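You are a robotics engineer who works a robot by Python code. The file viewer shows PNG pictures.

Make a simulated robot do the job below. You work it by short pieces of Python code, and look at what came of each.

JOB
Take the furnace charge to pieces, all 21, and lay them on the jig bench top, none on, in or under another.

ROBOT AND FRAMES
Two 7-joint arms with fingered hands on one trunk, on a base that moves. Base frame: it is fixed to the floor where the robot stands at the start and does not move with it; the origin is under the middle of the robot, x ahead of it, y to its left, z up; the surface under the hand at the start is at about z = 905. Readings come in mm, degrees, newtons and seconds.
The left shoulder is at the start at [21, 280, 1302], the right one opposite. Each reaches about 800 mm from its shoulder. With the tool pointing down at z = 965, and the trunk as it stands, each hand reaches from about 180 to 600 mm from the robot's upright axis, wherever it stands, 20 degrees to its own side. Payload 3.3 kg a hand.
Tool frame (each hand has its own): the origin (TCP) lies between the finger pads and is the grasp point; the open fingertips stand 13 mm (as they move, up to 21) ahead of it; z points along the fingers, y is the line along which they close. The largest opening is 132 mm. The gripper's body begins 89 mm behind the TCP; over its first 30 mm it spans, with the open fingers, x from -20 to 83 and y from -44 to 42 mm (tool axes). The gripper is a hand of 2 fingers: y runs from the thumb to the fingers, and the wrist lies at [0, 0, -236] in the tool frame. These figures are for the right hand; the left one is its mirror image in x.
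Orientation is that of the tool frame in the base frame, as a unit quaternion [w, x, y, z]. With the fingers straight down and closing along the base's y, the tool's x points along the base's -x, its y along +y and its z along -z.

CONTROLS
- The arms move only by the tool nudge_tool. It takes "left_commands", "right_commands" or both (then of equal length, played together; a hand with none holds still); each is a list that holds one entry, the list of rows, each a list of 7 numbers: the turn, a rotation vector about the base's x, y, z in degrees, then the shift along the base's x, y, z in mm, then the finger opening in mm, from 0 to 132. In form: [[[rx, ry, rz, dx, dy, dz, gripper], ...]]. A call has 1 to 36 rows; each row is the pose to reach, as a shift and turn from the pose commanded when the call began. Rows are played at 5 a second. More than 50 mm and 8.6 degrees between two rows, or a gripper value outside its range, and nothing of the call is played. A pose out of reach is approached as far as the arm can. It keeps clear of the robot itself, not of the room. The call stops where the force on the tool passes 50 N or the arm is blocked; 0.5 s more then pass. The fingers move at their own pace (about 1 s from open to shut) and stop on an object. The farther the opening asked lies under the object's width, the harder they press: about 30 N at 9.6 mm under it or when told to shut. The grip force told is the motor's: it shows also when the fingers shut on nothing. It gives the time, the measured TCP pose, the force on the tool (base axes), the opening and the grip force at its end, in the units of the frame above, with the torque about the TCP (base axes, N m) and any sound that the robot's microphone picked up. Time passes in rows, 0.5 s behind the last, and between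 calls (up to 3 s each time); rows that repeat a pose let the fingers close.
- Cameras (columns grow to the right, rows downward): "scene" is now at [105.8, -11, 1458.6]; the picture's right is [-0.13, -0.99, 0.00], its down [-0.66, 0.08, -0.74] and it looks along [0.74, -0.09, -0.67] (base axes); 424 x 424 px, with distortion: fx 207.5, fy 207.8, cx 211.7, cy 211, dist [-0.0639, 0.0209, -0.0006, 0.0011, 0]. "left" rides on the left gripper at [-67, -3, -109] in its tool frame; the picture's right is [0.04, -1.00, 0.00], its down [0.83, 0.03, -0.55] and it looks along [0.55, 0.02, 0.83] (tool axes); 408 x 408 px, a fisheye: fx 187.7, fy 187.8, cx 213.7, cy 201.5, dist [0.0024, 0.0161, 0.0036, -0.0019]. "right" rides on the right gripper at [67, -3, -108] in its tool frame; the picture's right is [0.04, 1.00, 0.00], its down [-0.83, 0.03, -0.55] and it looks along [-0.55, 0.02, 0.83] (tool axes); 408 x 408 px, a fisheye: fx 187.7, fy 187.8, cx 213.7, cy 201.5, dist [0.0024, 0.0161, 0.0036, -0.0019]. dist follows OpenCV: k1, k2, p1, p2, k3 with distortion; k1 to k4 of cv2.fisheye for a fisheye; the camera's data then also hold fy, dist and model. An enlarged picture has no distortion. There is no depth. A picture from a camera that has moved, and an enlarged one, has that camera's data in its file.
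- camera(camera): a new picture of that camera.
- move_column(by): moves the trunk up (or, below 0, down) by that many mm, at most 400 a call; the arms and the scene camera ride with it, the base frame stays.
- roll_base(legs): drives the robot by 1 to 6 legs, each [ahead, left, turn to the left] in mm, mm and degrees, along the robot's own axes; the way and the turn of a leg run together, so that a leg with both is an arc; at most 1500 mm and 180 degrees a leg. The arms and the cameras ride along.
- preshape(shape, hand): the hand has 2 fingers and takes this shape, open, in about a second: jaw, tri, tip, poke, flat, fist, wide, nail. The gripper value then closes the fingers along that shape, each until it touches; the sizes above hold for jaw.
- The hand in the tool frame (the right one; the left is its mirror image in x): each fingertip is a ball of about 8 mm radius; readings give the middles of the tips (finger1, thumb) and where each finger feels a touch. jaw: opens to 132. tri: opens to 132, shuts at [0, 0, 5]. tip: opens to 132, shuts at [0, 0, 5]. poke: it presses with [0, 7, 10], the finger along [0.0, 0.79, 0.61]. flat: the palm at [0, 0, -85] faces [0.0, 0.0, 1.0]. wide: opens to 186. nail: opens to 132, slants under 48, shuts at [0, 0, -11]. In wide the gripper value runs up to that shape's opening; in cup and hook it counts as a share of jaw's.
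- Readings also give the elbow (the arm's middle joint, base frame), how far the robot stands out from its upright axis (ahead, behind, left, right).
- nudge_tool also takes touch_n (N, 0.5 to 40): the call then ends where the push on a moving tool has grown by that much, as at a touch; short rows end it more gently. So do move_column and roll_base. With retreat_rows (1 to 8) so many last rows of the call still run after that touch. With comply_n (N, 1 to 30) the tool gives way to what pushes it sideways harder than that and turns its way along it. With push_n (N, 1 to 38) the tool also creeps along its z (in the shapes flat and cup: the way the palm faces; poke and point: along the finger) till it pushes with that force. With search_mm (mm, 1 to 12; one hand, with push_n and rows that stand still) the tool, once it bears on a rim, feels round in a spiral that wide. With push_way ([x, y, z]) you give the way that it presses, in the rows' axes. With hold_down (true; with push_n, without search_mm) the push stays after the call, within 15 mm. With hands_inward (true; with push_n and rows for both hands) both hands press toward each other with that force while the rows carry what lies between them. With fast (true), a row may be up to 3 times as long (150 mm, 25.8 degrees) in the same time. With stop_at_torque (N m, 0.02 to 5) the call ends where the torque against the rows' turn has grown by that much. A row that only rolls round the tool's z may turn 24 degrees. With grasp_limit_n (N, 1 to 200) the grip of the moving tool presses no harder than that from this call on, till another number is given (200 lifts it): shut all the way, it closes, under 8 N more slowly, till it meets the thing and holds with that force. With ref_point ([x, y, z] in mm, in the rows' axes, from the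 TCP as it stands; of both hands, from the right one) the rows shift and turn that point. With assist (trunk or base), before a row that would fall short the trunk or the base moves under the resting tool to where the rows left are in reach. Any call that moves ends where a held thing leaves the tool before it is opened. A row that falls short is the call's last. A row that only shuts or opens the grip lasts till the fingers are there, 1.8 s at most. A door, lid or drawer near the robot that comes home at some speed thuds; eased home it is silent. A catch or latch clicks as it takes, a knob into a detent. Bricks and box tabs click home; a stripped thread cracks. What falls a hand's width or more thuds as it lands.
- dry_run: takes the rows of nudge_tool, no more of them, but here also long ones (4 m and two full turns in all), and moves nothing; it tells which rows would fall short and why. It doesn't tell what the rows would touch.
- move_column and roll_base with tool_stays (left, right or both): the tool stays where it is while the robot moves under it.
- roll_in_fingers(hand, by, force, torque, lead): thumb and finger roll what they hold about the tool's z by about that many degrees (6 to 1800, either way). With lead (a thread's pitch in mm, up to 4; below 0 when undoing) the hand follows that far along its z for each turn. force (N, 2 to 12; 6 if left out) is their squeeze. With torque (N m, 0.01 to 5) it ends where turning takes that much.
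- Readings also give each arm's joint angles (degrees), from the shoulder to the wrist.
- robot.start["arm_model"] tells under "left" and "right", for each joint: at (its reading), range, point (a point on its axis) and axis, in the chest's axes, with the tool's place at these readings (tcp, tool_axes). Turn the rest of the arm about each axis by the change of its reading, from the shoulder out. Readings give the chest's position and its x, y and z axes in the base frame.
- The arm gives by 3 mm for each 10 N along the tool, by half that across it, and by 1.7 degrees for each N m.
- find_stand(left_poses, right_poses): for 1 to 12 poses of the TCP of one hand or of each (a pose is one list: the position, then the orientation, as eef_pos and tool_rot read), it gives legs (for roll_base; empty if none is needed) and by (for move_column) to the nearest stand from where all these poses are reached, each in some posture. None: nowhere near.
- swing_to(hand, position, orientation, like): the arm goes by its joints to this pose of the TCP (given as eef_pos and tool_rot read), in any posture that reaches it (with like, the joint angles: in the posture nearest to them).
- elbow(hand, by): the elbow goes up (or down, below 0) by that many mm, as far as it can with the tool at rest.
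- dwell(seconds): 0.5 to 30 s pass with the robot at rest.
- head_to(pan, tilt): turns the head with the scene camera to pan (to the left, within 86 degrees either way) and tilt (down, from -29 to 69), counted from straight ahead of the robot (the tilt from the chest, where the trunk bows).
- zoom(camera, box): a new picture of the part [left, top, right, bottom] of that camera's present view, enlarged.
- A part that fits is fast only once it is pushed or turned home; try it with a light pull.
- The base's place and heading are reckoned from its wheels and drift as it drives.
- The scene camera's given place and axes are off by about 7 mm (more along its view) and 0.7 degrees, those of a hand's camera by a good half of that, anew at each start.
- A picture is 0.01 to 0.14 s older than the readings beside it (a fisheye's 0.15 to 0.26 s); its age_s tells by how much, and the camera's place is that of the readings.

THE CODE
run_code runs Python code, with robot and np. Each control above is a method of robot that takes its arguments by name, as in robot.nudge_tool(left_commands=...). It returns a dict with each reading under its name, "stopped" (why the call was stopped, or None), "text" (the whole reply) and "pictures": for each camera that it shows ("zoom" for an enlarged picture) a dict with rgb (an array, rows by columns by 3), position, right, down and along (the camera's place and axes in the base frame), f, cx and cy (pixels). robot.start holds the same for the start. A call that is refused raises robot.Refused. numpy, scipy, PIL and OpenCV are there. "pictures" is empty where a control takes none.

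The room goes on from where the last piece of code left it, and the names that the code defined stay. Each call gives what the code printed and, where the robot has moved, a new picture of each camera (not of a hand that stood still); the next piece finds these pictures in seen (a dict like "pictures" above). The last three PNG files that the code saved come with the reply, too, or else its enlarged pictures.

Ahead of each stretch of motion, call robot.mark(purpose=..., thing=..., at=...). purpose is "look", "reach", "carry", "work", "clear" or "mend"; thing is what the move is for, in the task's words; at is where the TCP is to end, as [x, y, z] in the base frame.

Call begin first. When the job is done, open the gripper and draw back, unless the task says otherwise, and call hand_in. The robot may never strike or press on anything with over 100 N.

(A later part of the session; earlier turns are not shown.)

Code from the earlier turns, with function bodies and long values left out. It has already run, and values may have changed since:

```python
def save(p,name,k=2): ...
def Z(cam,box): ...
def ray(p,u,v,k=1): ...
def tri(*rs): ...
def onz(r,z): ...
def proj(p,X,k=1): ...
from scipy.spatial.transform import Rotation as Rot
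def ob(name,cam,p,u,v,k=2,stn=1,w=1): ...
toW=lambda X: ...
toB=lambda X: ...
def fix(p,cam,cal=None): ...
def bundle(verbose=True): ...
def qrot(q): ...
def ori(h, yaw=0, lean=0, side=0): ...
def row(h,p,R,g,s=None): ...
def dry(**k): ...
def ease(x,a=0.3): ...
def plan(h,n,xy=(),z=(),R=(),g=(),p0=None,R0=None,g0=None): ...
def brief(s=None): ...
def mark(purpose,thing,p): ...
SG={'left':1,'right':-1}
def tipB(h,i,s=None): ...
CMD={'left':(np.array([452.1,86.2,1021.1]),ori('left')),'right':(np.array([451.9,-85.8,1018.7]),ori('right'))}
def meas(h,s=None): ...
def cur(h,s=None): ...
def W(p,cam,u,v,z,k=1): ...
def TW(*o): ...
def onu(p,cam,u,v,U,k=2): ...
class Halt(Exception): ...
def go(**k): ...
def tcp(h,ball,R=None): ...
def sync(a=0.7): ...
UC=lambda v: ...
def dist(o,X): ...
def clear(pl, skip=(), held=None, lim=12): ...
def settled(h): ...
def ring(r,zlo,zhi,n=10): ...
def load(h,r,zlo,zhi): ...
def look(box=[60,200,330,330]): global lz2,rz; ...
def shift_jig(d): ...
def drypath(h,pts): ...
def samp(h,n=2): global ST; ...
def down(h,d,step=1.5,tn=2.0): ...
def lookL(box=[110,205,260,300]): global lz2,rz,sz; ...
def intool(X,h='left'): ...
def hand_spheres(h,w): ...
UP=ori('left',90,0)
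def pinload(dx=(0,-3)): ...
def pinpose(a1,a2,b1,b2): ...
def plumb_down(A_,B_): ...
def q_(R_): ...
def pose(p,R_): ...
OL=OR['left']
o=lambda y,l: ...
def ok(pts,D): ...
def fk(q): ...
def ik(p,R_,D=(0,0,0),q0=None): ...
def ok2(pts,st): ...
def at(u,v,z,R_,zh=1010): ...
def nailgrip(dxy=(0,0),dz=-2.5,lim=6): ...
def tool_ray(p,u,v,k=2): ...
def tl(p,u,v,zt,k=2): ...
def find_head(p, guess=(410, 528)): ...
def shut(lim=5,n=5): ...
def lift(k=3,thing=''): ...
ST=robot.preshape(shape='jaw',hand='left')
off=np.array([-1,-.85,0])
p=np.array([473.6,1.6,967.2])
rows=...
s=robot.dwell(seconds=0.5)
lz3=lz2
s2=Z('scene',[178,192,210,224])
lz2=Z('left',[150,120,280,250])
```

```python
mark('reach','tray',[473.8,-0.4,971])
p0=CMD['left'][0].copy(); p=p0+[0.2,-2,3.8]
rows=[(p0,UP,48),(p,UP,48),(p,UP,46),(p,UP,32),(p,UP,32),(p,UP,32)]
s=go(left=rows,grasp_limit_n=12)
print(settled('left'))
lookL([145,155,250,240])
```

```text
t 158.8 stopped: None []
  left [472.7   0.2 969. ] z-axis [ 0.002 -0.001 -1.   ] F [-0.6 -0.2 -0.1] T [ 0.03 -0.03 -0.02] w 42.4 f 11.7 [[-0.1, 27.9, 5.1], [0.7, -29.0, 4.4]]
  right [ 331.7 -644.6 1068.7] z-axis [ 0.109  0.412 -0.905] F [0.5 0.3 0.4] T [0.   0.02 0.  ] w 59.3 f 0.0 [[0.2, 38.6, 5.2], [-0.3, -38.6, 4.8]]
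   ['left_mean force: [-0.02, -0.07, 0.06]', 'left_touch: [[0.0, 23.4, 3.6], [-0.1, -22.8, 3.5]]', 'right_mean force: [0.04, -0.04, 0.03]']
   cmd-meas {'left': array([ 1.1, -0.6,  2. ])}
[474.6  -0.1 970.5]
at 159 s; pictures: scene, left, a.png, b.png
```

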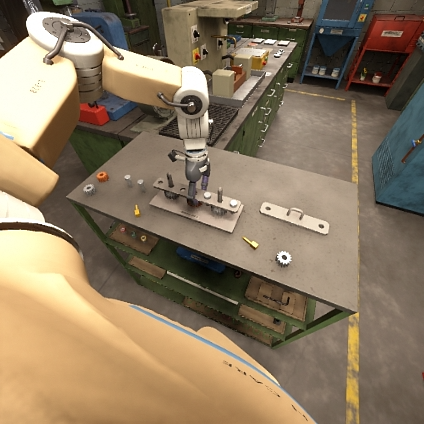

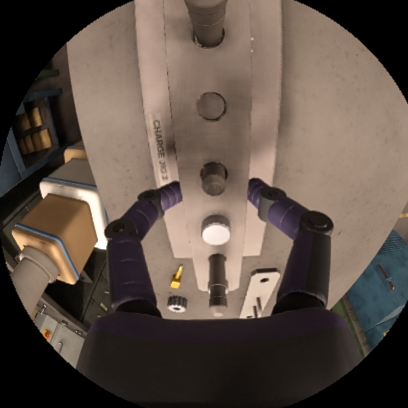

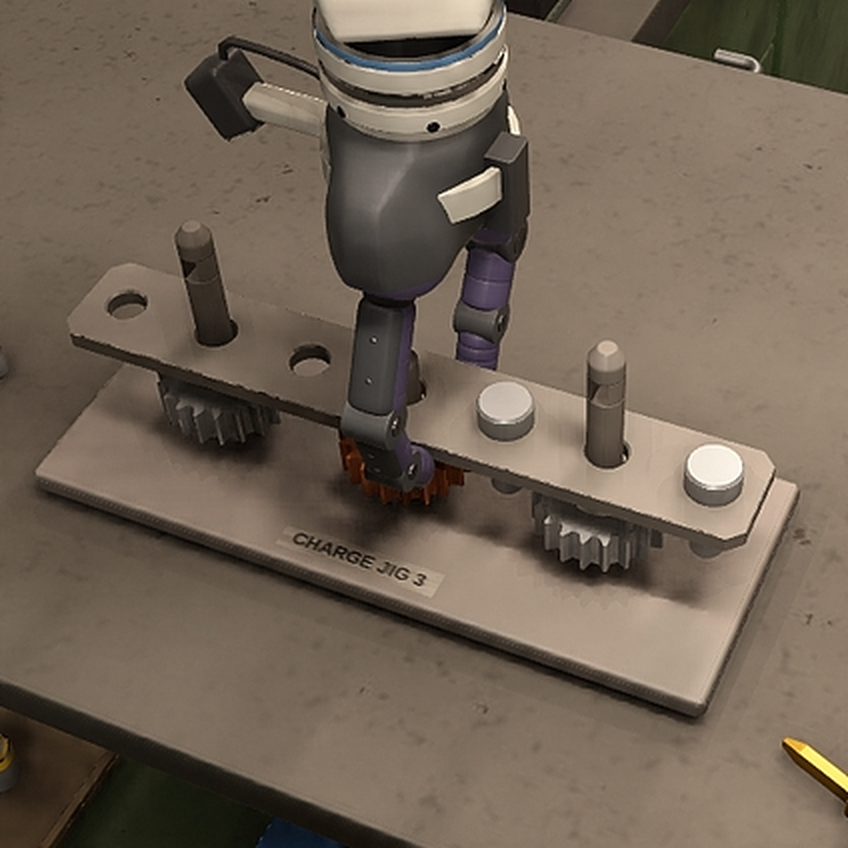

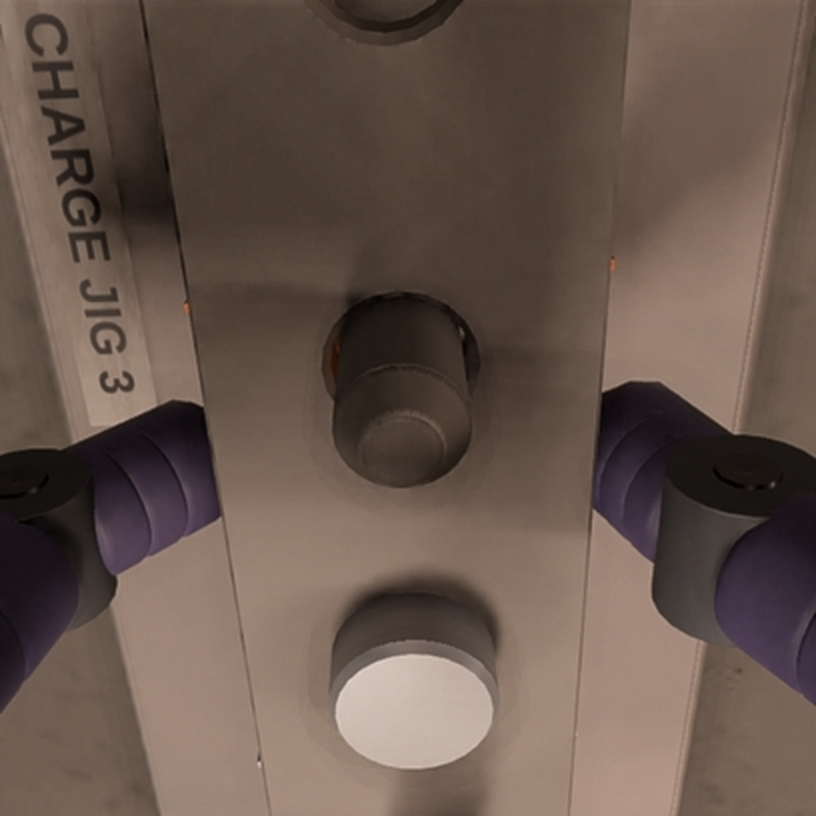

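```python
p0=CMD['left'][0].copy()
mark('carry','tray',p0+[0,0,16])
rows=[(p0+[0,0,d],UP,32) for d in (1.5,4,8,12,15,16)]
s=go(left=rows)
print(settled('left'))
lookL([145,155,250,240])
```

```text
t 160.4 stopped: stopped in row 6 (left hand): the held thing left the tool; the commanded pose is now the measured one ['stopped in row 6 (left hand): the held thing left the tool; the commanded pose is now the measured one']
  left [472.8  -1.6 987.1] z-axis [ 0.    -0.003 -1.   ] F [ 1.6 -0.1  3.2] T [0.04 0.02 0.02] w 29.5 f 0.1 [[0.3, 22.5, 5.1], [0.3, -23.9, 4.4]]
  right [ 332.1 -645.6 1067.2] z-axis [ 0.111  0.411 -0.905] F [-0.2  0.4  0.4] T [ 0.02  0.04 -0.02] w 59.3 f 0.1 [[0.2, 38.6, 5.2], [-0.3, -38.6, 4.8]]
   ['left_touch: [[-2.2, 20.5, 14.2], -]']
   cmd-meas {'left': array([0., 0., 0.])}
Traceback (most recent call last):
  File "code92", line 4, in <module>
    s=go(left=rows)
  File "code18", line 6, in go
    if s and s['stopped'] and not('touch_n' in k and 'changed by as much' in s['stopped']): raise Halt(s['stopped'])
                                                                                            ^^^^^^^^^^^^^^^^^^^^^^^^
Halt: stopped in row 6 (left hand): the held thing left the tool; the commanded pose is now the measured one
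at 160 s; pictures: scene, left
```

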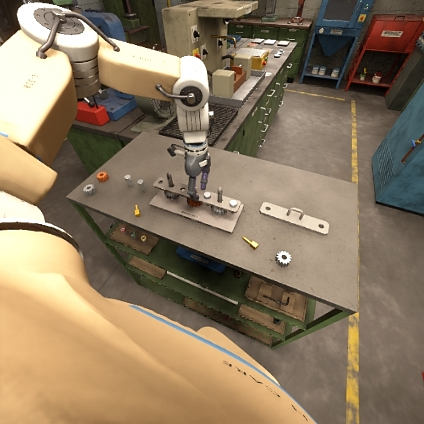

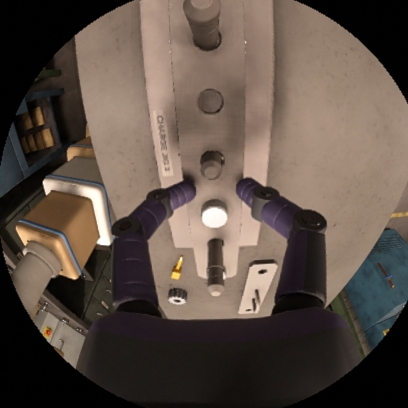

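```python
print(ST['text'])
lookL([145,155,250,240])
```

```text
time: 160.4
left_eef_pos: [612.4, 74.0, 987.1]
left_tool_rot: [-0.001, -0.596, 0.803, -0.001]
left_wrist_force: [1.5, -0.6, 3.2]
left_ft_torque: [0.04, 0.01, 0.02]
left_grip_width: 29.5
left_finger_force: 0.1
left_shape: jaw
left_fingertips: [[0.3, 22.5, 5.1], [0.3, -23.9, 4.4]]
left_touch: [[-2.2, 20.5, 14.2], -]
left_joint angles: [108.5, 43.1, -123.7, 92.4, -68.1, 12.2, -27.7]
left_elbow: [517.5, 250.8, 1358.6]
right_eef_pos: [291.5, -501.8, 1067.2]
right_tool_rot: [0.191, -0.478, 0.851, 0.105]
right_wrist_force: [-0.1, 0.4, 0.4]
right_ft_torque: [0.03, 0.03, -0.02]
right_grip_width: 59.3
right_finger_force: 0.1
right_shape: jaw
right_fingertips: [[0.2, 38.6, 5.2], [-0.3, -38.6, 4.8]]
right_joint angles: [115.0, 46.5, -122.3, 85.8, -58.6, 36.7, -44.9]
right_elbow: [13.7, -544.6, 1380.3]
left joints allow a turn about the tool's z of: [150.0, -200.0]
trunk travel left (down, up): [-585.0, 176.0]
robot x, y, heading: [69.1, -18.0, -31.3]
stands out: [512.0, 289.0, 537.0, 550.0]
chest position: [73.9, -23.6, 1302.2]
chest axes: [[0.8538, -0.5205, -0.01], [0.5205, 0.8538, 0.0002], [0.0084, -0.0054, 1.0]]
head pan, tilt: [37.9, 50.1]
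stops so far: 1, the hardest at 92 N
stopped in row 6 (left hand): the held thing left the tool; the commanded pose is now the measured one
at 160 s; pictures: a.png, b.png
```

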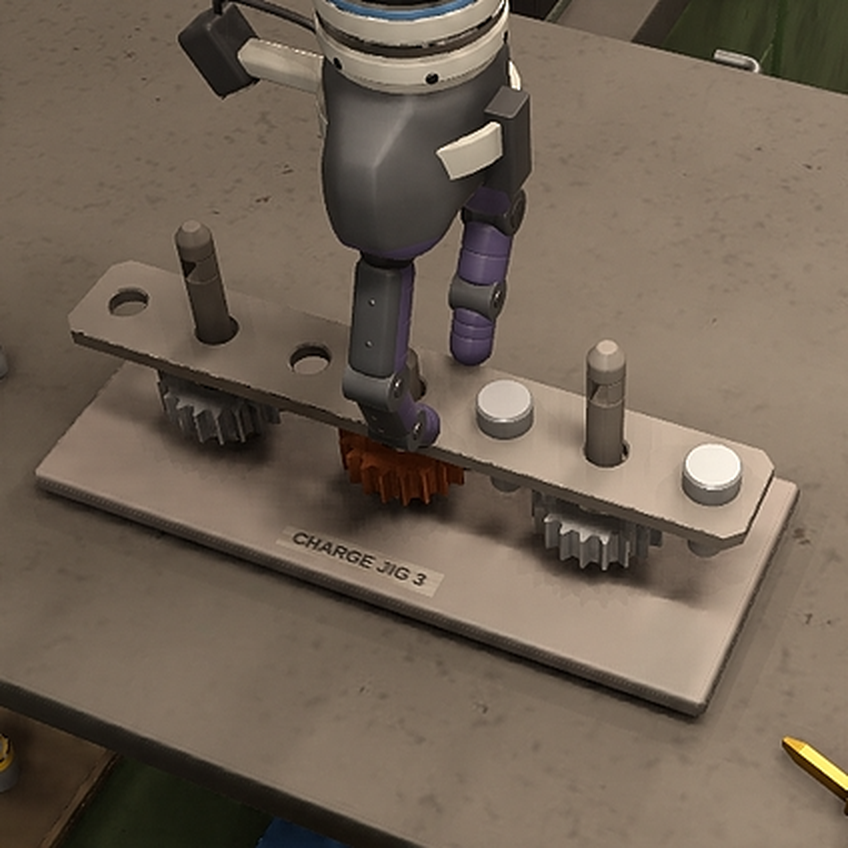

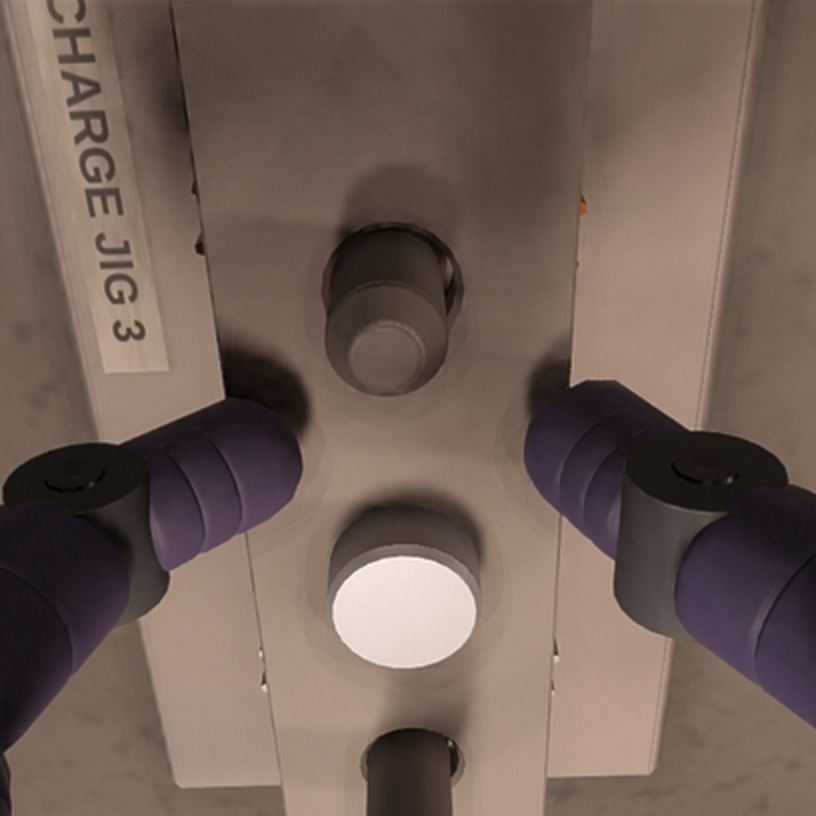

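```python
from scipy.optimize import least_squares
AM=robot.start['arm_model']
def fk(h,q):
    m=AM[h];R=np.eye(3);t=np.zeros(3)
    for i in range(7):
        a=np.array(m['axis'][i],float);a/=np.linalg.norm(a);p=np.array(m['point'][i],float)
        Ri=Rot.from_rotvec(a*np.radians(q[i]-m['at'][i])).as_matrix()
        t=t+R@(p-Ri@p);R=R@Ri
    return R@np.array(m['tcp'])+t, R@np.array(m['tool_axes']).T
C=np.array(ST['chest axes']).T
for h in SG:
    p,R=fk(h,ST[h+'_joint angles']);print(C@p+ST['chest position'],ST[h+'_eef_pos'],np.degrees((Rot.from_matrix(C@R)*qrot(ST[h+'_tool_rot']).inv()).magnitude()))
print(toW(np.r_[ST['robot x, y, heading'][:2],0]),toW(ST['chest position']))
def ik(h,pW,RW_,stand,q0=None,zc=1302.3):
    Rs=Rot.from_euler('z',stand[2],degrees=True)
    c=np.array([stand[0],stand[1],zc])+Rs.apply([7,-2,0])
    pt=Rs.inv().apply(np.array(pW,float)-c);Rt=Rs.inv()*RW_
    lo,hi=np.array(AM[h]['range']).T
    q0=np.array(ST[h+'_joint angles']) if q0 is None else q0
    def f(q):
        p,R=fk(h,q)
        m=np.minimum(q-lo,hi-q)
        return np.r_[(p-pt),5*np.degrees((Rot.from_matrix(R)*Rt.inv()).as_rotvec()),0.02*np.maximum(30-m,0)]
    r=least_squares(f,np.clip(q0,lo+1,hi-1),bounds=(lo,hi),max_nfev=40)
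    m=np.minimum(r.x-lo,hi-r.x)
    return r.x,np.linalg.norm(r.fun[:6]),m.min(),m.argmin()
UPR=ori('right',-90,0);print(UPR.apply([1,0,0]),UP.apply([-1,0,0]),np.degrees((CMD['right'][1]*UPR.inv()).as_rotvec()))
L=[((474,60,958),UP),((474,60,1045),UP),((372,55,1045),UP),((372,55,920),UP),((372,-115,950),UP),((474,-67,930),OL),((474,-67,1050),OL),((474,103,930),OL),((474,103,1050),OL),((474,18,930),ori('left',135,0)),((474,18,930),ori('left',45,0))]
Rr=[((474,-110,958),UPR),((474,-110,1045),UPR),((372,-115,1045),UPR),((372,-115,920),UPR)]
for st in [(-21,-247,-15),(0,-150,0),(0,-100,0),(0,-50,0),(0,-50,-10),(0,-100,8)]:
    print(st,'L',[ (round(e),round(m),int(j)) for q,e,m,j in [ik('left',p,R,st) for p,R in L]])
    print('     R',[ (round(e),round(m),int(j)) for q,e,m,j in [ik('right',p,R,st) for p,R in Rr]])
```

```text
[610.   75.6 988.5] [612.4, 74.0, 987.1] 0.16323628204740637
[ 288.4 -499.3 1069.3] [291.5, -501.8, 1067.2] 0.18719718496312862
[ -20.7 -246.7    0. ] [ -14.5 -250.7 1302.2]
[-0.  1.  0.] [0. 1. 0.] [ -4.7 -36.3 161.7]
(-21, -247, -15) L [(0, 17, 4), (0, 10, 4), (0, 7, 4), (0, 18, 4), (0, 23, 4), (0, 35, 2), (0, 28, 4), (0, 30, 4), (0, 12, 4), (0, 21, 4), (0, 21, 4)]
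     R [(165, 0, 1), (162, 0, 1), (121, 0, 1), (125, 0, 1)]
(0, -150, 0) L [(0, 21, 4), (0, 19, 2), (0, 23, 2), (0, 24, 4), (0, 14, 1), (0, 35, 2), (0, 33, 4), (0, 32, 4), (0, 27, 4), (0, 22, 4), (0, 22, 4)]
     R [(47, 0, 1), (40, 0, 1), (2, 0, 1), (15, 0, 1)]
(0, -100, 0) L [(0, 21, 4), (0, 20, 2), (0, 25, 2), (0, 25, 4), (0, 4, 1), (0, 29, 1), (0, 31, 4), (0, 31, 4), (0, 30, 4), (0, 18, 1), (0, 18, 1)]
     R [(25, 0, 1), (14, 0, 1), (0, 7, 6), (0, 0, 6)]
(0, -50, 0) L [(0, 18, 1), (0, 18, 1), (0, 26, 2), (0, 25, 4), (17, 0, 1), (0, 18, 1), (0, 22, 1), (0, 33, 4), (0, 30, 4), (0, 6, 1), (0, 6, 1)]
     R [(26, 0, 2), (16, 0, 2), (0, 4, 6), (0, 0, 6)]
(0, -50, -10) L [(0, 23, 4), (0, 21, 2), (0, 25, 2), (0, 25, 4), (0, 7, 1), (0, 38, 4), (0, 32, 4), (0, 36, 4), (0, 30, 4), (0, 23, 4), (0, 23, 4)]
     R [(34, 0, 1), (30, 0, 1), (0, 7, 6), (0, 7, 4)]
(0, -100, 8) L [(0, 8, 1), (0, 10, 1), (0, 25, 4), (0, 24, 4), (16, 0, 1), (0, 9, 1), (0, 15, 1), (0, 30, 4), (0, 28, 2), (2, 0, 1), (2, 0, 1)]
     R [(5, 0, 2), (0, 1, 2), (0, 10, 6), (0, 4, 6)]
at 160 s; pictures: none, as the robot has not moved
```

```python
UPR=ori('right',90,0);print(UPR.apply([1,0,0]),np.degrees((CMD['right'][1]*UPR.inv()).as_rotvec()))
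Rr=[((474,-110,958),UPR),((474,-110,1045),UPR),((372,-115,1045),UPR),((372,-115,920),UPR)]
L2=[((372,-115,950),UP),((372,-115,950),OL),((474,18,930),ori('left',135,0)),((474,60,958),UP),((474,60,1045),UP),((480,-200,930),OL),((480,-300,930),OL),((380,-230,930),OL),((590,0,930),OL),((590,-100,930),OL),((560,250,930),OL),((380,300,930),OL)]
for st in [(-21,-247,-15),(-21,-247,0),(-21,-247,10),(-10,-200,0),(0,-200,5),(0,-170,0),(0,-150,0),(0,-130,0),(0,-130,-5),(0,-100,-5),(0,-100,-10),(0,-70,-10)]:
    print(st,'L',[ (round(e),round(m),int(j)) for q,e,m,j in [ik('left',p,R,st) for p,R in L2]])
    print('     R',[ (round(e),round(m),int(j)) for q,e,m,j in [ik('right',p,R,st) for p,R in Rr]])
```

```text
[-0. -1.  0.] [ 25.1  -3.2 -14.3]
(-21, -247, -15) L [(0, 23, 4), (0, 26, 3), (0, 21, 4), (0, 17, 4), (0, 10, 4), (0, 36, 4), (0, 35, 2), (0, 36, 2), (0, 10, 2), (0, 19, 2), (38, 0, 2), (0, 16, 2)]
     R [(165, 0, 1), (162, 0, 1), (121, 0, 1), (124, 0, 1)]
(-21, -247, 0) L [(0, 25, 2), (0, 31, 4), (0, 21, 4), (0, 19, 4), (0, 15, 4), (0, 24, 1), (0, 3, 1), (0, 35, 1), (41, 0, 2), (39, 0, 2), (79, 0, 2), (5, 0, 2)]
     R [(106, 0, 1), (102, 0, 1), (65, 0, 1), (70, 0, 1)]
(-21, -247, 10) L [(0, 17, 1), (0, 31, 4), (4, 0, 2), (2, 0, 2), (2, 0, 2), (6, 0, 2), (41, 0, 1), (0, 20, 1), (78, 0, 2), (76, 0, 2), (112, 0, 2), (29, 0, 2)]
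     R [(63, 0, 1), (58, 0, 1), (27, 0, 1), (32, 0, 1)]
(-10, -200, 0) L [(0, 23, 1), (0, 31, 4), (0, 22, 4), (0, 20, 4), (0, 18, 4), (0, 18, 1), (12, 0, 1), (0, 28, 1), (30, 0, 2), (34, 0, 2), (55, 0, 2), (0, 19, 2)]
     R [(74, 0, 1), (70, 0, 1), (32, 0, 1), (37, 0, 1)]
(0, -200, 5) L [(0, 17, 1), (0, 31, 4), (0, 21, 4), (0, 20, 4), (0, 18, 2), (0, 8, 1), (31, 0, 1), (0, 22, 1), (41, 0, 2), (45, 0, 2), (65, 0, 2), (0, 13, 2)]
     R [(49, 0, 1), (45, 0, 1), (11, 0, 1), (16, 0, 1)]
(0, -170, 0) L [(0, 18, 1), (0, 32, 4), (0, 22, 4), (0, 21, 4), (0, 19, 2), (0, 14, 1), (25, 0, 1), (0, 23, 1), (23, 0, 2), (31, 0, 2), (39, 0, 2), (0, 24, 4)]
     R [(53, 0, 1), (49, 0, 1), (11, 0, 1), (16, 0, 1)]
(0, -150, 0) L [(0, 14, 1), (0, 33, 4), (0, 22, 4), (0, 21, 4), (0, 19, 2), (0, 8, 1), (36, 0, 1), (0, 19, 1), (23, 0, 2), (34, 0, 2), (34, 0, 2), (0, 25, 4)]
     R [(42, 0, 1), (38, 0, 1), (0, 0, 1), (4, 0, 1)]
(0, -130, 0) L [(0, 11, 1), (0, 33, 4), (0, 21, 4), (0, 22, 4), (0, 19, 2), (0, 3, 1), (49, 0, 1), (0, 15, 1), (24, 0, 2), (38, 0, 2), (28, 0, 2), (0, 27, 4)]
     R [(31, 0, 1), (27, 0, 1), (0, 5, 1), (0, 2, 1)]
(0, -130, -5) L [(0, 17, 1), (0, 34, 4), (0, 23, 4), (0, 22, 4), (0, 20, 2), (0, 16, 1), (26, 0, 1), (0, 22, 1), (6, 0, 2), (19, 0, 2), (12, 0, 2), (0, 26, 4)]
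     R [(52, 0, 1), (49, 0, 1), (5, 0, 1), (10, 0, 1)]
(0, -100, -5) L [(0, 11, 1), (0, 34, 4), (0, 23, 4), (0, 22, 4), (0, 20, 2), (0, 7, 1), (45, 0, 1), (0, 16, 1), (8, 0, 2), (26, 0, 2), (4, 0, 2), (0, 28, 4)]
     R [(37, 0, 1), (33, 0, 1), (0, 4, 1), (0, 1, 1)]
(0, -100, -10) L [(0, 17, 1), (0, 35, 4), (0, 23, 4), (0, 22, 4), (0, 20, 4), (0, 19, 1), (21, 0, 1), (0, 23, 1), (0, 13, 2), (7, 0, 2), (0, 8, 2), (0, 27, 4)]
     R [(58, 0, 1), (54, 0, 1), (7, 0, 1), (12, 0, 1)]
(0, -70, -10) L [(0, 11, 1), (0, 35, 4), (0, 23, 4), (0, 23, 4), (0, 21, 2), (0, 11, 1), (41, 0, 1), (0, 16, 1), (0, 9, 2), (15, 0, 2), (0, 16, 2), (0, 29, 4)]
     R [(44, 0, 1), (40, 0, 1), (0, 3, 1), (0, 1, 1)]
at 160 s; pictures: none, as the robot has not moved
```

```python
hx=tl(lz2,393,288,14.4)-off; a=tl(lz2,226,430,14.4)-off;b=tl(lz2,567,430,14.4)-off
print(hx,(a[1]+b[1])/2,settled('left'),CMD['left'][0])
vs=settled('left')
p=np.array([vs[0]-(a[1]+b[1])/2, vs[1]-hx[0]-16.0, 967.6]);print(p)
mark('mend','tray',p)
c=CMD['left'][0].copy()
rows=[(c+[0,0,2.5],UP,44),(np.r_[p[:2],987],UP,58),(np.r_[p[:2],978],UP,58),(np.r_[p[:2],970],UP,58),(p,UP,54),(p,UP,44),(p,UP,36),(p,UP,35)]
s=go(left=rows,grasp_limit_n=8)
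lookL([145,155,250,240])
```

```text
[-18.7   1.3  14.4] 1.698062252638426 [473.8  -0.9 988.3] [472.8  -1.6 987.1]
[472.1   1.7 967.6]
t 163.3 stopped: None []
  left [473.3   3.2 964.6] z-axis [ 0.001 -0.008 -1.   ] F [ 1.1 -0.4 -0.5] T [-0.   -0.05  0.02] w 32.0 f 2.9 [[-0.8, 20.4, 4.2], [0.3, -23.9, 4.3]]
  right [ 331.2 -643.3 1067.9] z-axis [ 0.109  0.412 -0.905] F [0.2 0.3 0.3] T [ 0.01  0.   -0.01] w 59.3 f 0.1 [[0.2, 38.6, 5.2], [-0.3, -38.6, 4.8]]
   ['left_mean force: [0.83, -0.46, -0.14]', 'left_touch: [[-0.5, 23.4, -1.3], [-0.2, -22.5, 0.6]]', 'right_mean force: [0.11, -0.13, -0.01]']
   cmd-meas {'left': array([-1.2, -1.5,  3. ])}
at 164 s; pictures: scene, left, a.png, b.png
```

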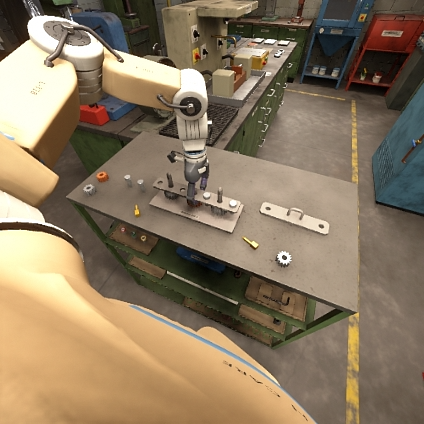

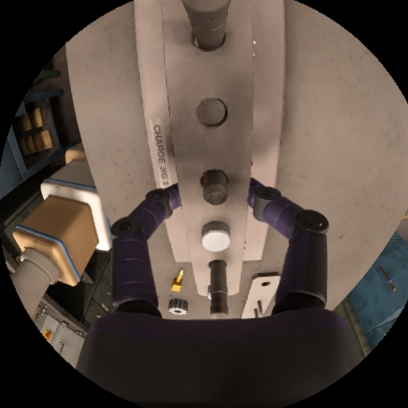

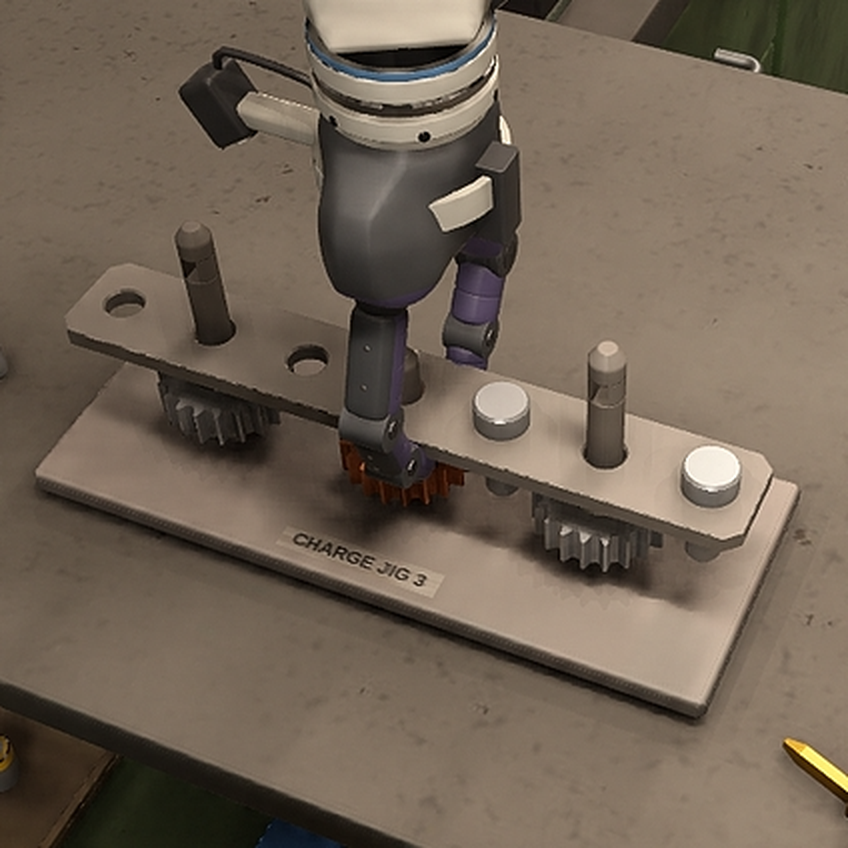

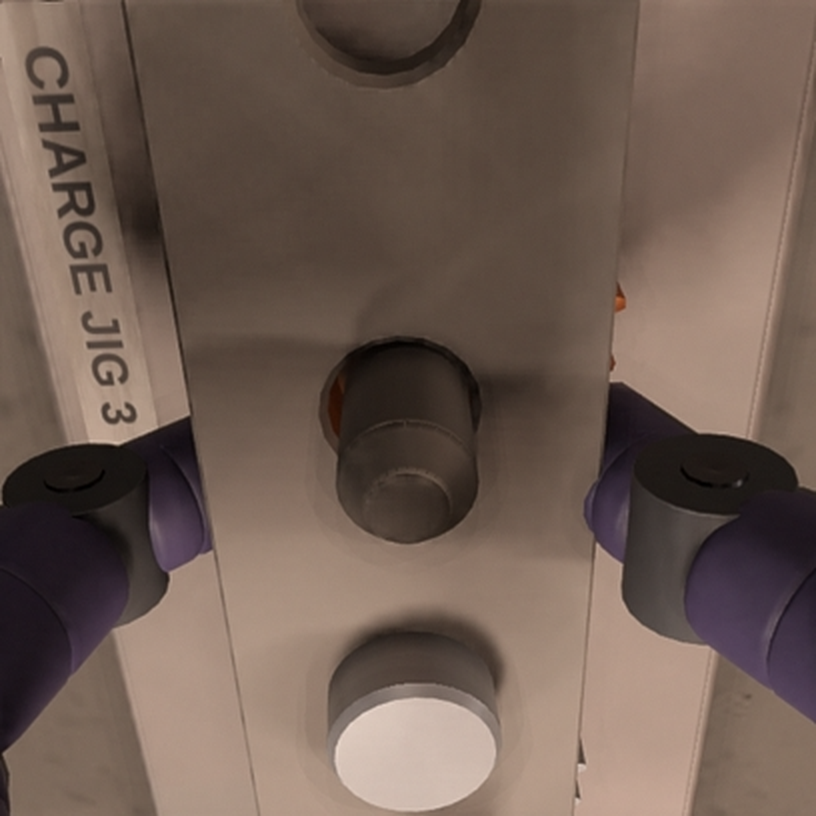

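```python
lz=Z('left',[150,120,280,250]);save(lz,'c.png',2)
print(settled('left'),tl(lz2,400,405,-7)-off)
c=CMD['left'][0].copy()
mark('carry','tray',c+[1,0,10])
rows=[(c+[min(d/4,1),0,d],UP,33) for d in (1.5,3.5,6,8.5,10,10,10)]
s=go(left=rows)
print(settled('left'))
lookL([145,155,250,240])
```

```text
[474.4   4.  965.5] [-13.5   0.6  -7. ]
t 166.6 stopped: None []
  left [471.9   2.4 974.2] z-axis [-0.004 -0.002 -1.   ] F [-0.8 -2.1 -4.1] T [ 0.01  0.01 -0.01] w 35.6 f 8.2 [[0.5, 27.3, 6.4], [0.0, -26.0, 5.1]]
  right [ 331.1 -643.7 1067.7] z-axis [ 0.109  0.412 -0.905] F [0.2 1.  0.6] T [-0.05 -0.04  0.  ] w 59.3 f 0.0 [[0.2, 38.6, 5.2], [-0.3, -38.6, 4.8]]
   ['left_mean force: [-1.17, -1.23, -4.02]', 'left_touch: [[0.2, 23.5, 5.5], [0.5, -22.7, 5.6]]', 'right_mean force: [0.36, 0.03, -0.11]']
   cmd-meas {'left': array([ 1.1, -0.7,  3.4])}
[473.4   4.4 976. ]
at 167 s; pictures: scene, left, c.png, a.png, b.png
```

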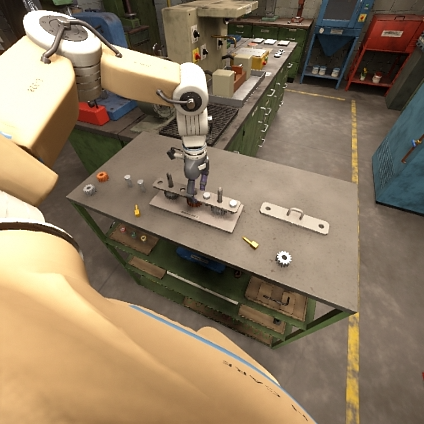

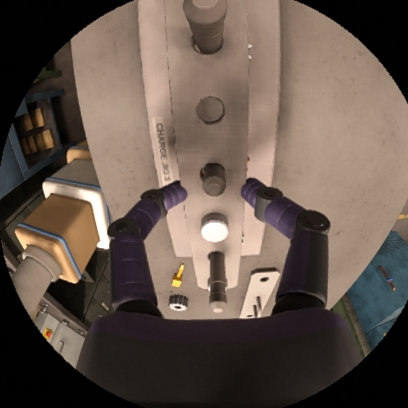

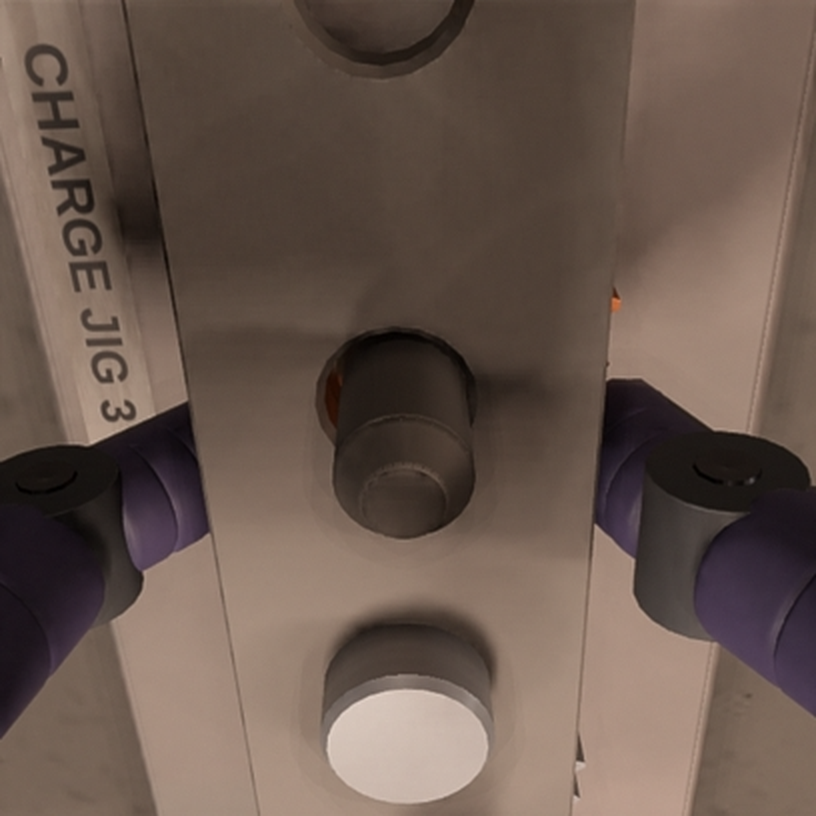

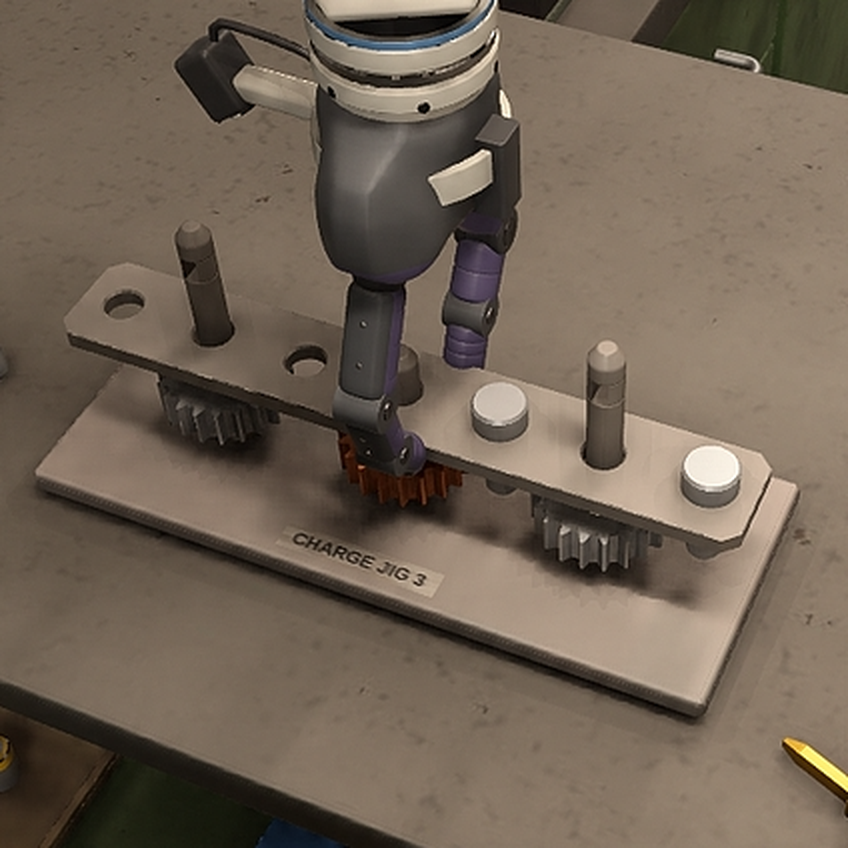

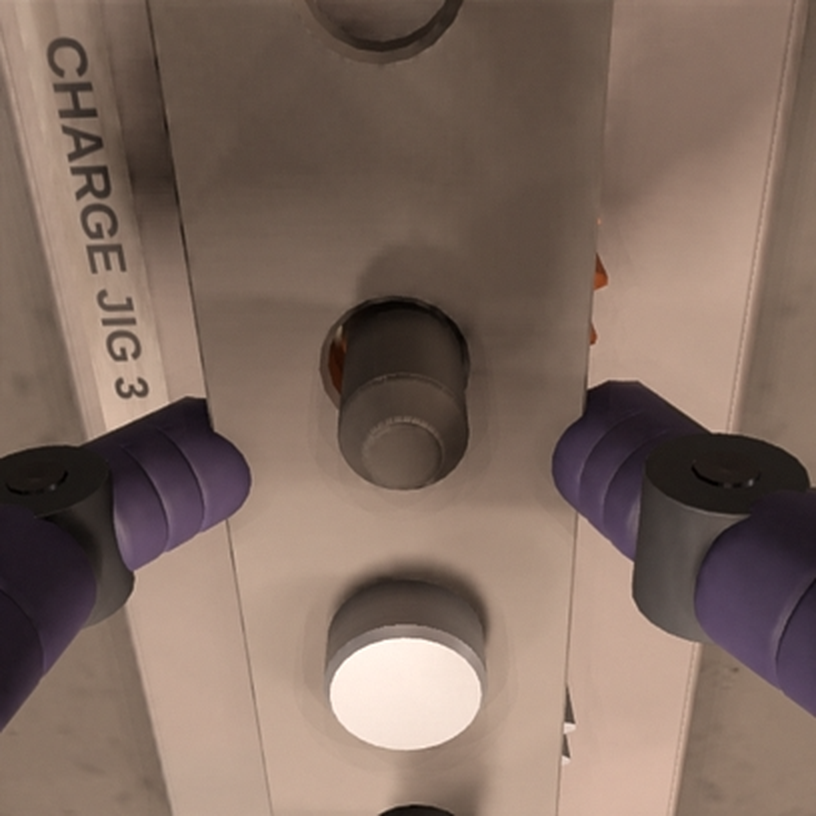

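```python
ORr=ori('right',90,25)
print(ORr.apply([0,0,-1]))
for st in [(0,-150,0),(0,-120,0),(10,-120,0),(0,-90,0),(10,-90,0),(0,-60,0),(0,-60,-5),(0,-120,5),(0,-150,5)]:
    out=[]
    for R in (ori('right',90,15),ORr,ori('right',80,25)):
        out.append([(round(e),round(m),int(j)) for q,e,m,j in [ik('right',p,R,st) for p in [(474,-107,955),(474,-107,1045),(372,-112,1045),(372,-112,918)]]])
    print(st,'R',out)
    print('    L',[(round(e),round(m),int(j)) for q,e,m,j in [ik('left',p,UP,st) for p in [(474,60,955),(474,60,1045),(372,55,1045),(372,55,918)]]])
print(ST['stands out'])
```

```text
[-0.  -0.4  0.9]
(0, -150, 0) R [[(0, 0, 1), (0, 2, 1), (0, 18, 1), (0, 16, 1)], [(0, 13, 1), (0, 16, 1), (0, 29, 1), (0, 27, 1)], [(0, 17, 1), (0, 19, 1), (0, 29, 1), (0, 27, 1)]]
    L [(0, 22, 4), (0, 19, 2), (0, 23, 2), (0, 24, 4)]
(0, -120, 0) R [[(0, 7, 1), (0, 10, 1), (0, 24, 1), (0, 22, 1)], [(0, 20, 1), (0, 22, 1), (0, 34, 1), (0, 31, 1)], [(0, 23, 1), (0, 25, 1), (0, 33, 4), (0, 31, 1)]]
    L [(0, 22, 4), (0, 19, 2), (0, 24, 2), (0, 25, 4)]
(10, -120, 0) R [[(0, 10, 1), (0, 12, 1), (0, 24, 1), (0, 23, 1)], [(0, 22, 1), (0, 24, 1), (0, 34, 1), (0, 31, 1)], [(0, 25, 1), (0, 27, 1), (0, 34, 1), (0, 32, 1)]]
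    L [(0, 22, 4), (0, 20, 2), (0, 24, 2), (0, 25, 4)]
(0, -90, 0) R [[(0, 15, 1), (0, 17, 1), (0, 29, 1), (0, 28, 1)], [(0, 26, 1), (0, 28, 1), (0, 36, 4), (0, 33, 2)], [(0, 29, 1), (0, 30, 4), (0, 36, 4), (0, 32, 2)]]
    L [(0, 21, 4), (0, 20, 2), (0, 25, 2), (0, 25, 4)]
(10, -90, 0) R [[(0, 17, 1), (0, 19, 1), (0, 30, 1), (0, 28, 1)], [(0, 28, 1), (0, 30, 1), (0, 36, 4), (0, 32, 2)], [(0, 31, 1), (0, 30, 4), (0, 35, 3), (0, 31, 2)]]
    L [(0, 22, 4), (0, 20, 4), (0, 25, 2), (0, 25, 4)]
(0, -60, 0) R [[(0, 21, 1), (0, 23, 1), (0, 30, 4), (0, 30, 2)], [(0, 31, 1), (0, 30, 4), (0, 36, 4), (0, 30, 2)], [(0, 34, 1), (0, 30, 4), (0, 34, 3), (0, 30, 2)]]
    L [(0, 19, 1), (0, 19, 4), (0, 26, 2), (0, 25, 4)]
(0, -60, -5) R [[(0, 9, 1), (0, 12, 1), (0, 28, 1), (0, 27, 1)], [(0, 20, 1), (0, 23, 1), (0, 35, 4), (0, 35, 2)], [(0, 25, 1), (0, 27, 1), (0, 36, 4), (0, 33, 2)]]
    L [(0, 22, 4), (0, 20, 2), (0, 25, 2), (0, 25, 4)]
(0, -120, 5) R [[(0, 19, 1), (0, 20, 1), (0, 30, 1), (0, 29, 1)], [(0, 30, 1), (0, 30, 4), (0, 37, 4), (0, 32, 2)], [(0, 32, 1), (0, 30, 4), (0, 34, 4), (0, 31, 2)]]
    L [(0, 20, 1), (0, 15, 4), (0, 24, 2), (0, 25, 4)]
(0, -150, 5) R [[(0, 11, 1), (0, 13, 1), (0, 24, 1), (0, 23, 1)], [(0, 24, 1), (0, 26, 1), (0, 34, 1), (0, 32, 1)], [(0, 27, 1), (0, 28, 1), (0, 32, 4), (0, 32, 1)]]
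    L [(0, 20, 4), (0, 18, 2), (0, 24, 2), (0, 25, 4)]
[513.0, 289.0, 539.0, 549.0]
at 167 s; pictures: none, as the robot has not moved
```

```python
mark('mend','tray',[474,60,1000])
c=CMD['left'][0].copy()
rows=[(c,UP,60)]+plan('left',5,xy=[(0.5,5,(474,60))],z=[(0,4,1000)],g0=60)
go(left=rows,grasp_limit_n=30)
mark('reach','tray',[474,60,1000])
s=robot.roll_base(legs=[[4,129,15]],tool_stays='left');ST=s
print(s['stopped'],s['robot x, y, heading'],toW(np.r_[s['robot x, y, heading'][:2],0]))
for h in SG: CMD[h]=meas(h);print(h,CMD[h][0],np.degrees((CMD[h][1]*(UP if h=='left' else ORr).inv()).as_rotvec()),s[h+'_joint angles'])
mark('look','tray',[474,60,1000])
s=robot.head_to(pan=10,tilt=50);ST=s
```

```text
t 169.5 stopped: None []
  left [473.7  61.2 997.2] z-axis [-0.004 -0.002 -1.   ] F [-0.7 -0.2  0.5] T [-0.02  0.01  0.01] w 60.0 f 0.1 [[0.5, 37.8, 4.8], [-0.4, -39.6, 4.9]]
  right [ 331.1 -643.5 1067.7] z-axis [ 0.109  0.412 -0.905] F [-0.6  0.1 -0.2] T [-0.01  0.01 -0.01] w 59.3 f 0.2 [[0.2, 38.6, 5.2], [-0.3, -38.6, 4.8]]
   cmd-meas {'left': array([ 0.3, -1.2,  2.8])}
None [125.5, 97.1, -16.8] [   0.  -120.2    0. ]
left [476.3  54.2 998.2] [ 0.4  0.1 -0.6] [103.3, 7.9, -119.3, 66.7, -69.6, 22.1, -31.1]
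right [ 439.9 -418.1 1067.1] [0.3 0.  0.1] [114.9, 46.5, -122.3, 85.9, -58.6, 36.6, -44.9]
at 174 s; pictures: scene, right, left
```

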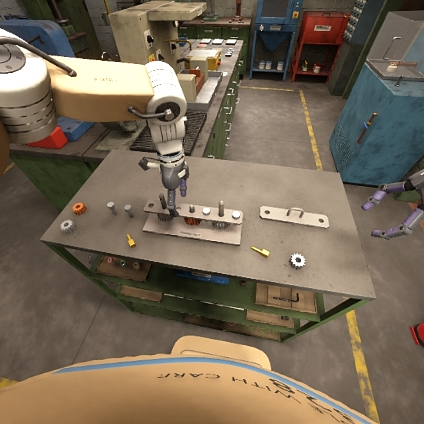

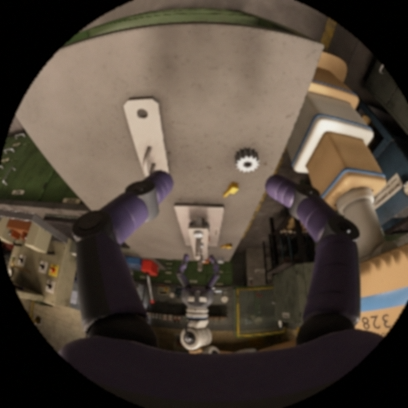

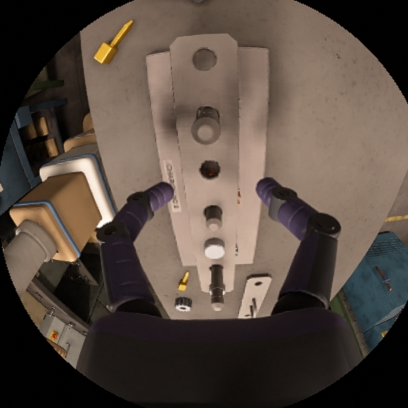

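```python
sz=Z('scene',[138,172,250,262]);save(sz,'a.png',2)
lz2=Z('left',[150,20,280,320]);save(lz2,'b.png',2)
print(sz['rgb'].shape,lz2['rgb'].shape)
```

```text
(424, 424, 3) (408, 408, 3)
at 174 s; pictures: a.png, b.png
```

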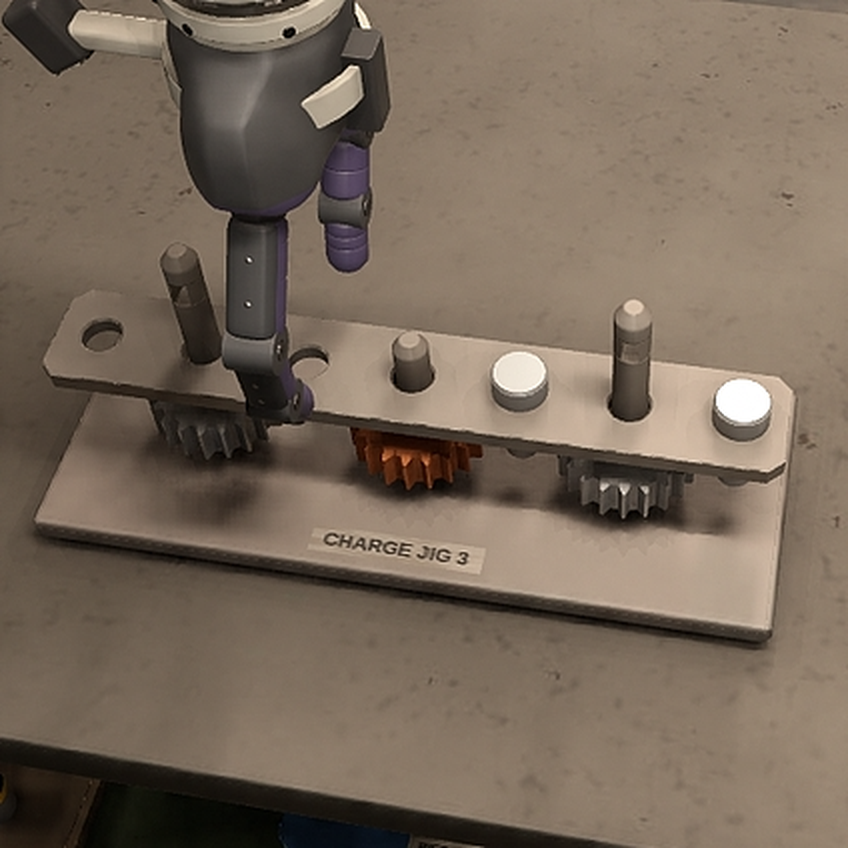

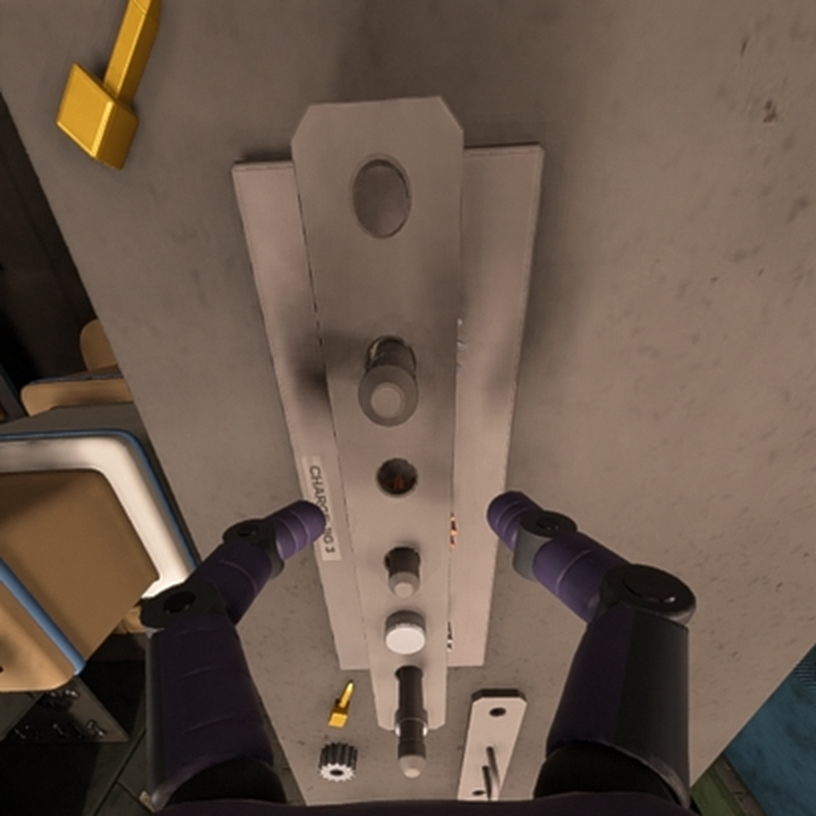

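```python
for nm,sp,lp,z in [('postL',(176,250),(388,398),1027),('postM',(411,339),(405,586),993.7),('postR',(632,306),(411,768),1027),('P3',(519,371),(405,637),983),('h1',(101,333),(381,195),972.5),('h2',(309,359),(397,475),972.5)]:
    print(nm,W(sz,'scene',*sp,z,2),W(lz2,'left',*lp,z,2),TW((sz,'scene',*sp,2),(lz2,'left',*lp,2)))
print('P4',W(sz,'scene',743,399,983,2))
print('base corners',[W(sz,'scene',*p,917.5,2) for p in [(35,521),(771,629)]],[W(lz2,'left',*p,917.5,2) for p in [(233,165),(543,145)]])
print('wedge L',[W(lz2,'left',*p,915,2) for p in [(58,122),(122,168),(137,118),(78,63)]])
print('bench edge',W(sz,'scene',0,738,905.5,2),W(sz,'scene',600,818,905.5,2))
print(settled('left'),settled('right'))
zt=settled('left')[2]-972.5
print(tl(lz2,397,475,zt)-off,(tl(lz2,336,475,zt)+tl(lz2,454,475,zt))/2-off)
```

```text
postL [ 476.7  104.6 1027. ] [ 475.3  106.2 1027. ] (array([ 476. ,  105.4, 1027. ]), array([1., 1.]))
postM [475.1  18.1 993.7] [474.9  24.7 993.7] (array([476.1,  20. , 990.1]), array([1.9, 1.9]))
postR [ 474.8  -66.  1027. ] [ 473.6  -56.4 1027. ] (array([ 474.7,  -65.3, 1024.4]), array([1.9, 1.9]))
P3 [474.6 -23.2 983. ] [472.8 -17.9 983. ] (array([474. , -22.1, 981. ]), array([1.9, 1.9]))
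h1 [476.7 148.2 972.5] [474.6 148.8 972.5] (array([474.9, 147.8, 974.5]), array([0.7, 0.7]))
h2 [476.3  61.8 972.5] [473.8  65.3 972.5] (array([475.1,  63.3, 971.7]), array([2.1, 2.1]))
P4 [ 474.1 -108.6  983. ]
base corners [array([419.2, 169.6, 917.5]), array([ 416.5, -129.5,  917.5])] [array([417.3, 170.4, 917.5]), array([533.5, 169.5, 917.5])]
wedge L [array([356. , 185.4, 915. ]), array([373.6, 172.4, 915. ]), array([385.3, 184.9, 915. ]), array([370.8, 198.5, 915. ])]
bench edge [331.  151.6 905.5] [336.3 -76.  905.5]
[476.6  55.8 998.2] [ 441.3 -419.4 1068.1]
[-8.2  3.7 25.7] [-8.3  4.5 25.7]
at 174 s; pictures: none, as the robot has not moved
```

```python
POS={'L':(476,105),'M':(475.2,19.5),'R':(474.5,-66)};PIN={'P3':(474.3,-22.7),'P4':(474,-108.3)}
pr=tcp('right',[474,-103,990],ORr);print(pr)
rr=plan('right',11,xy=[(0,10,pr[:2])],z=[(3,11,pr[2])],R=[(0,8,ORr)])
rl=plan('left',11,xy=[(0,8,(472.6,61.2))],z=[(3,11,985)])
clear({'left':rl,'right':rr},skip=('wL','wR','UGL','UGM','UGR','P1','P2','plate','handle'))
mark('reach','tray',pr)
s=go(left=rl,right=rr)
sz=Z('scene',[138,172,250,262]);save(sz,'a.png',2)
lz2=Z('left',[150,120,280,250]);save(lz2,'b.png',2)
rz=Z('right',[150,120,280,250]);save(rz,'c.png',2)
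```

```text
[ 474.  -105.   994.3]
{('left', 'tray'): (6.7, 11), ('hands', ''): (128.0, 11)}
t 177.5 stopped: None []
  left [471.7  61.9 984.8] z-axis [ 0.001  0.004 -1.   ] F [-0.4  0.2  0.2] T [ 0.02 -0.    0.03] w 60.0 f 0.0 [[0.5, 37.8, 4.8], [-0.4, -39.6, 4.9]]
  right [ 473.2 -104.3  994.8] z-axis [ 0.     0.418 -0.909] F [ 0.7 -0.2  0.8] T [-0.01  0.04 -0.01] w 59.3 f 0.1 [[0.2, 38.6, 5.2], [-0.3, -38.6, 4.8]]
   cmd-meas {'left': array([ 0.9, -0.7,  0.2]), 'right': array([ 0.8, -0.7, -0.5])}
at 178 s; pictures: scene, right, left, a.png, b.png, c.png
```

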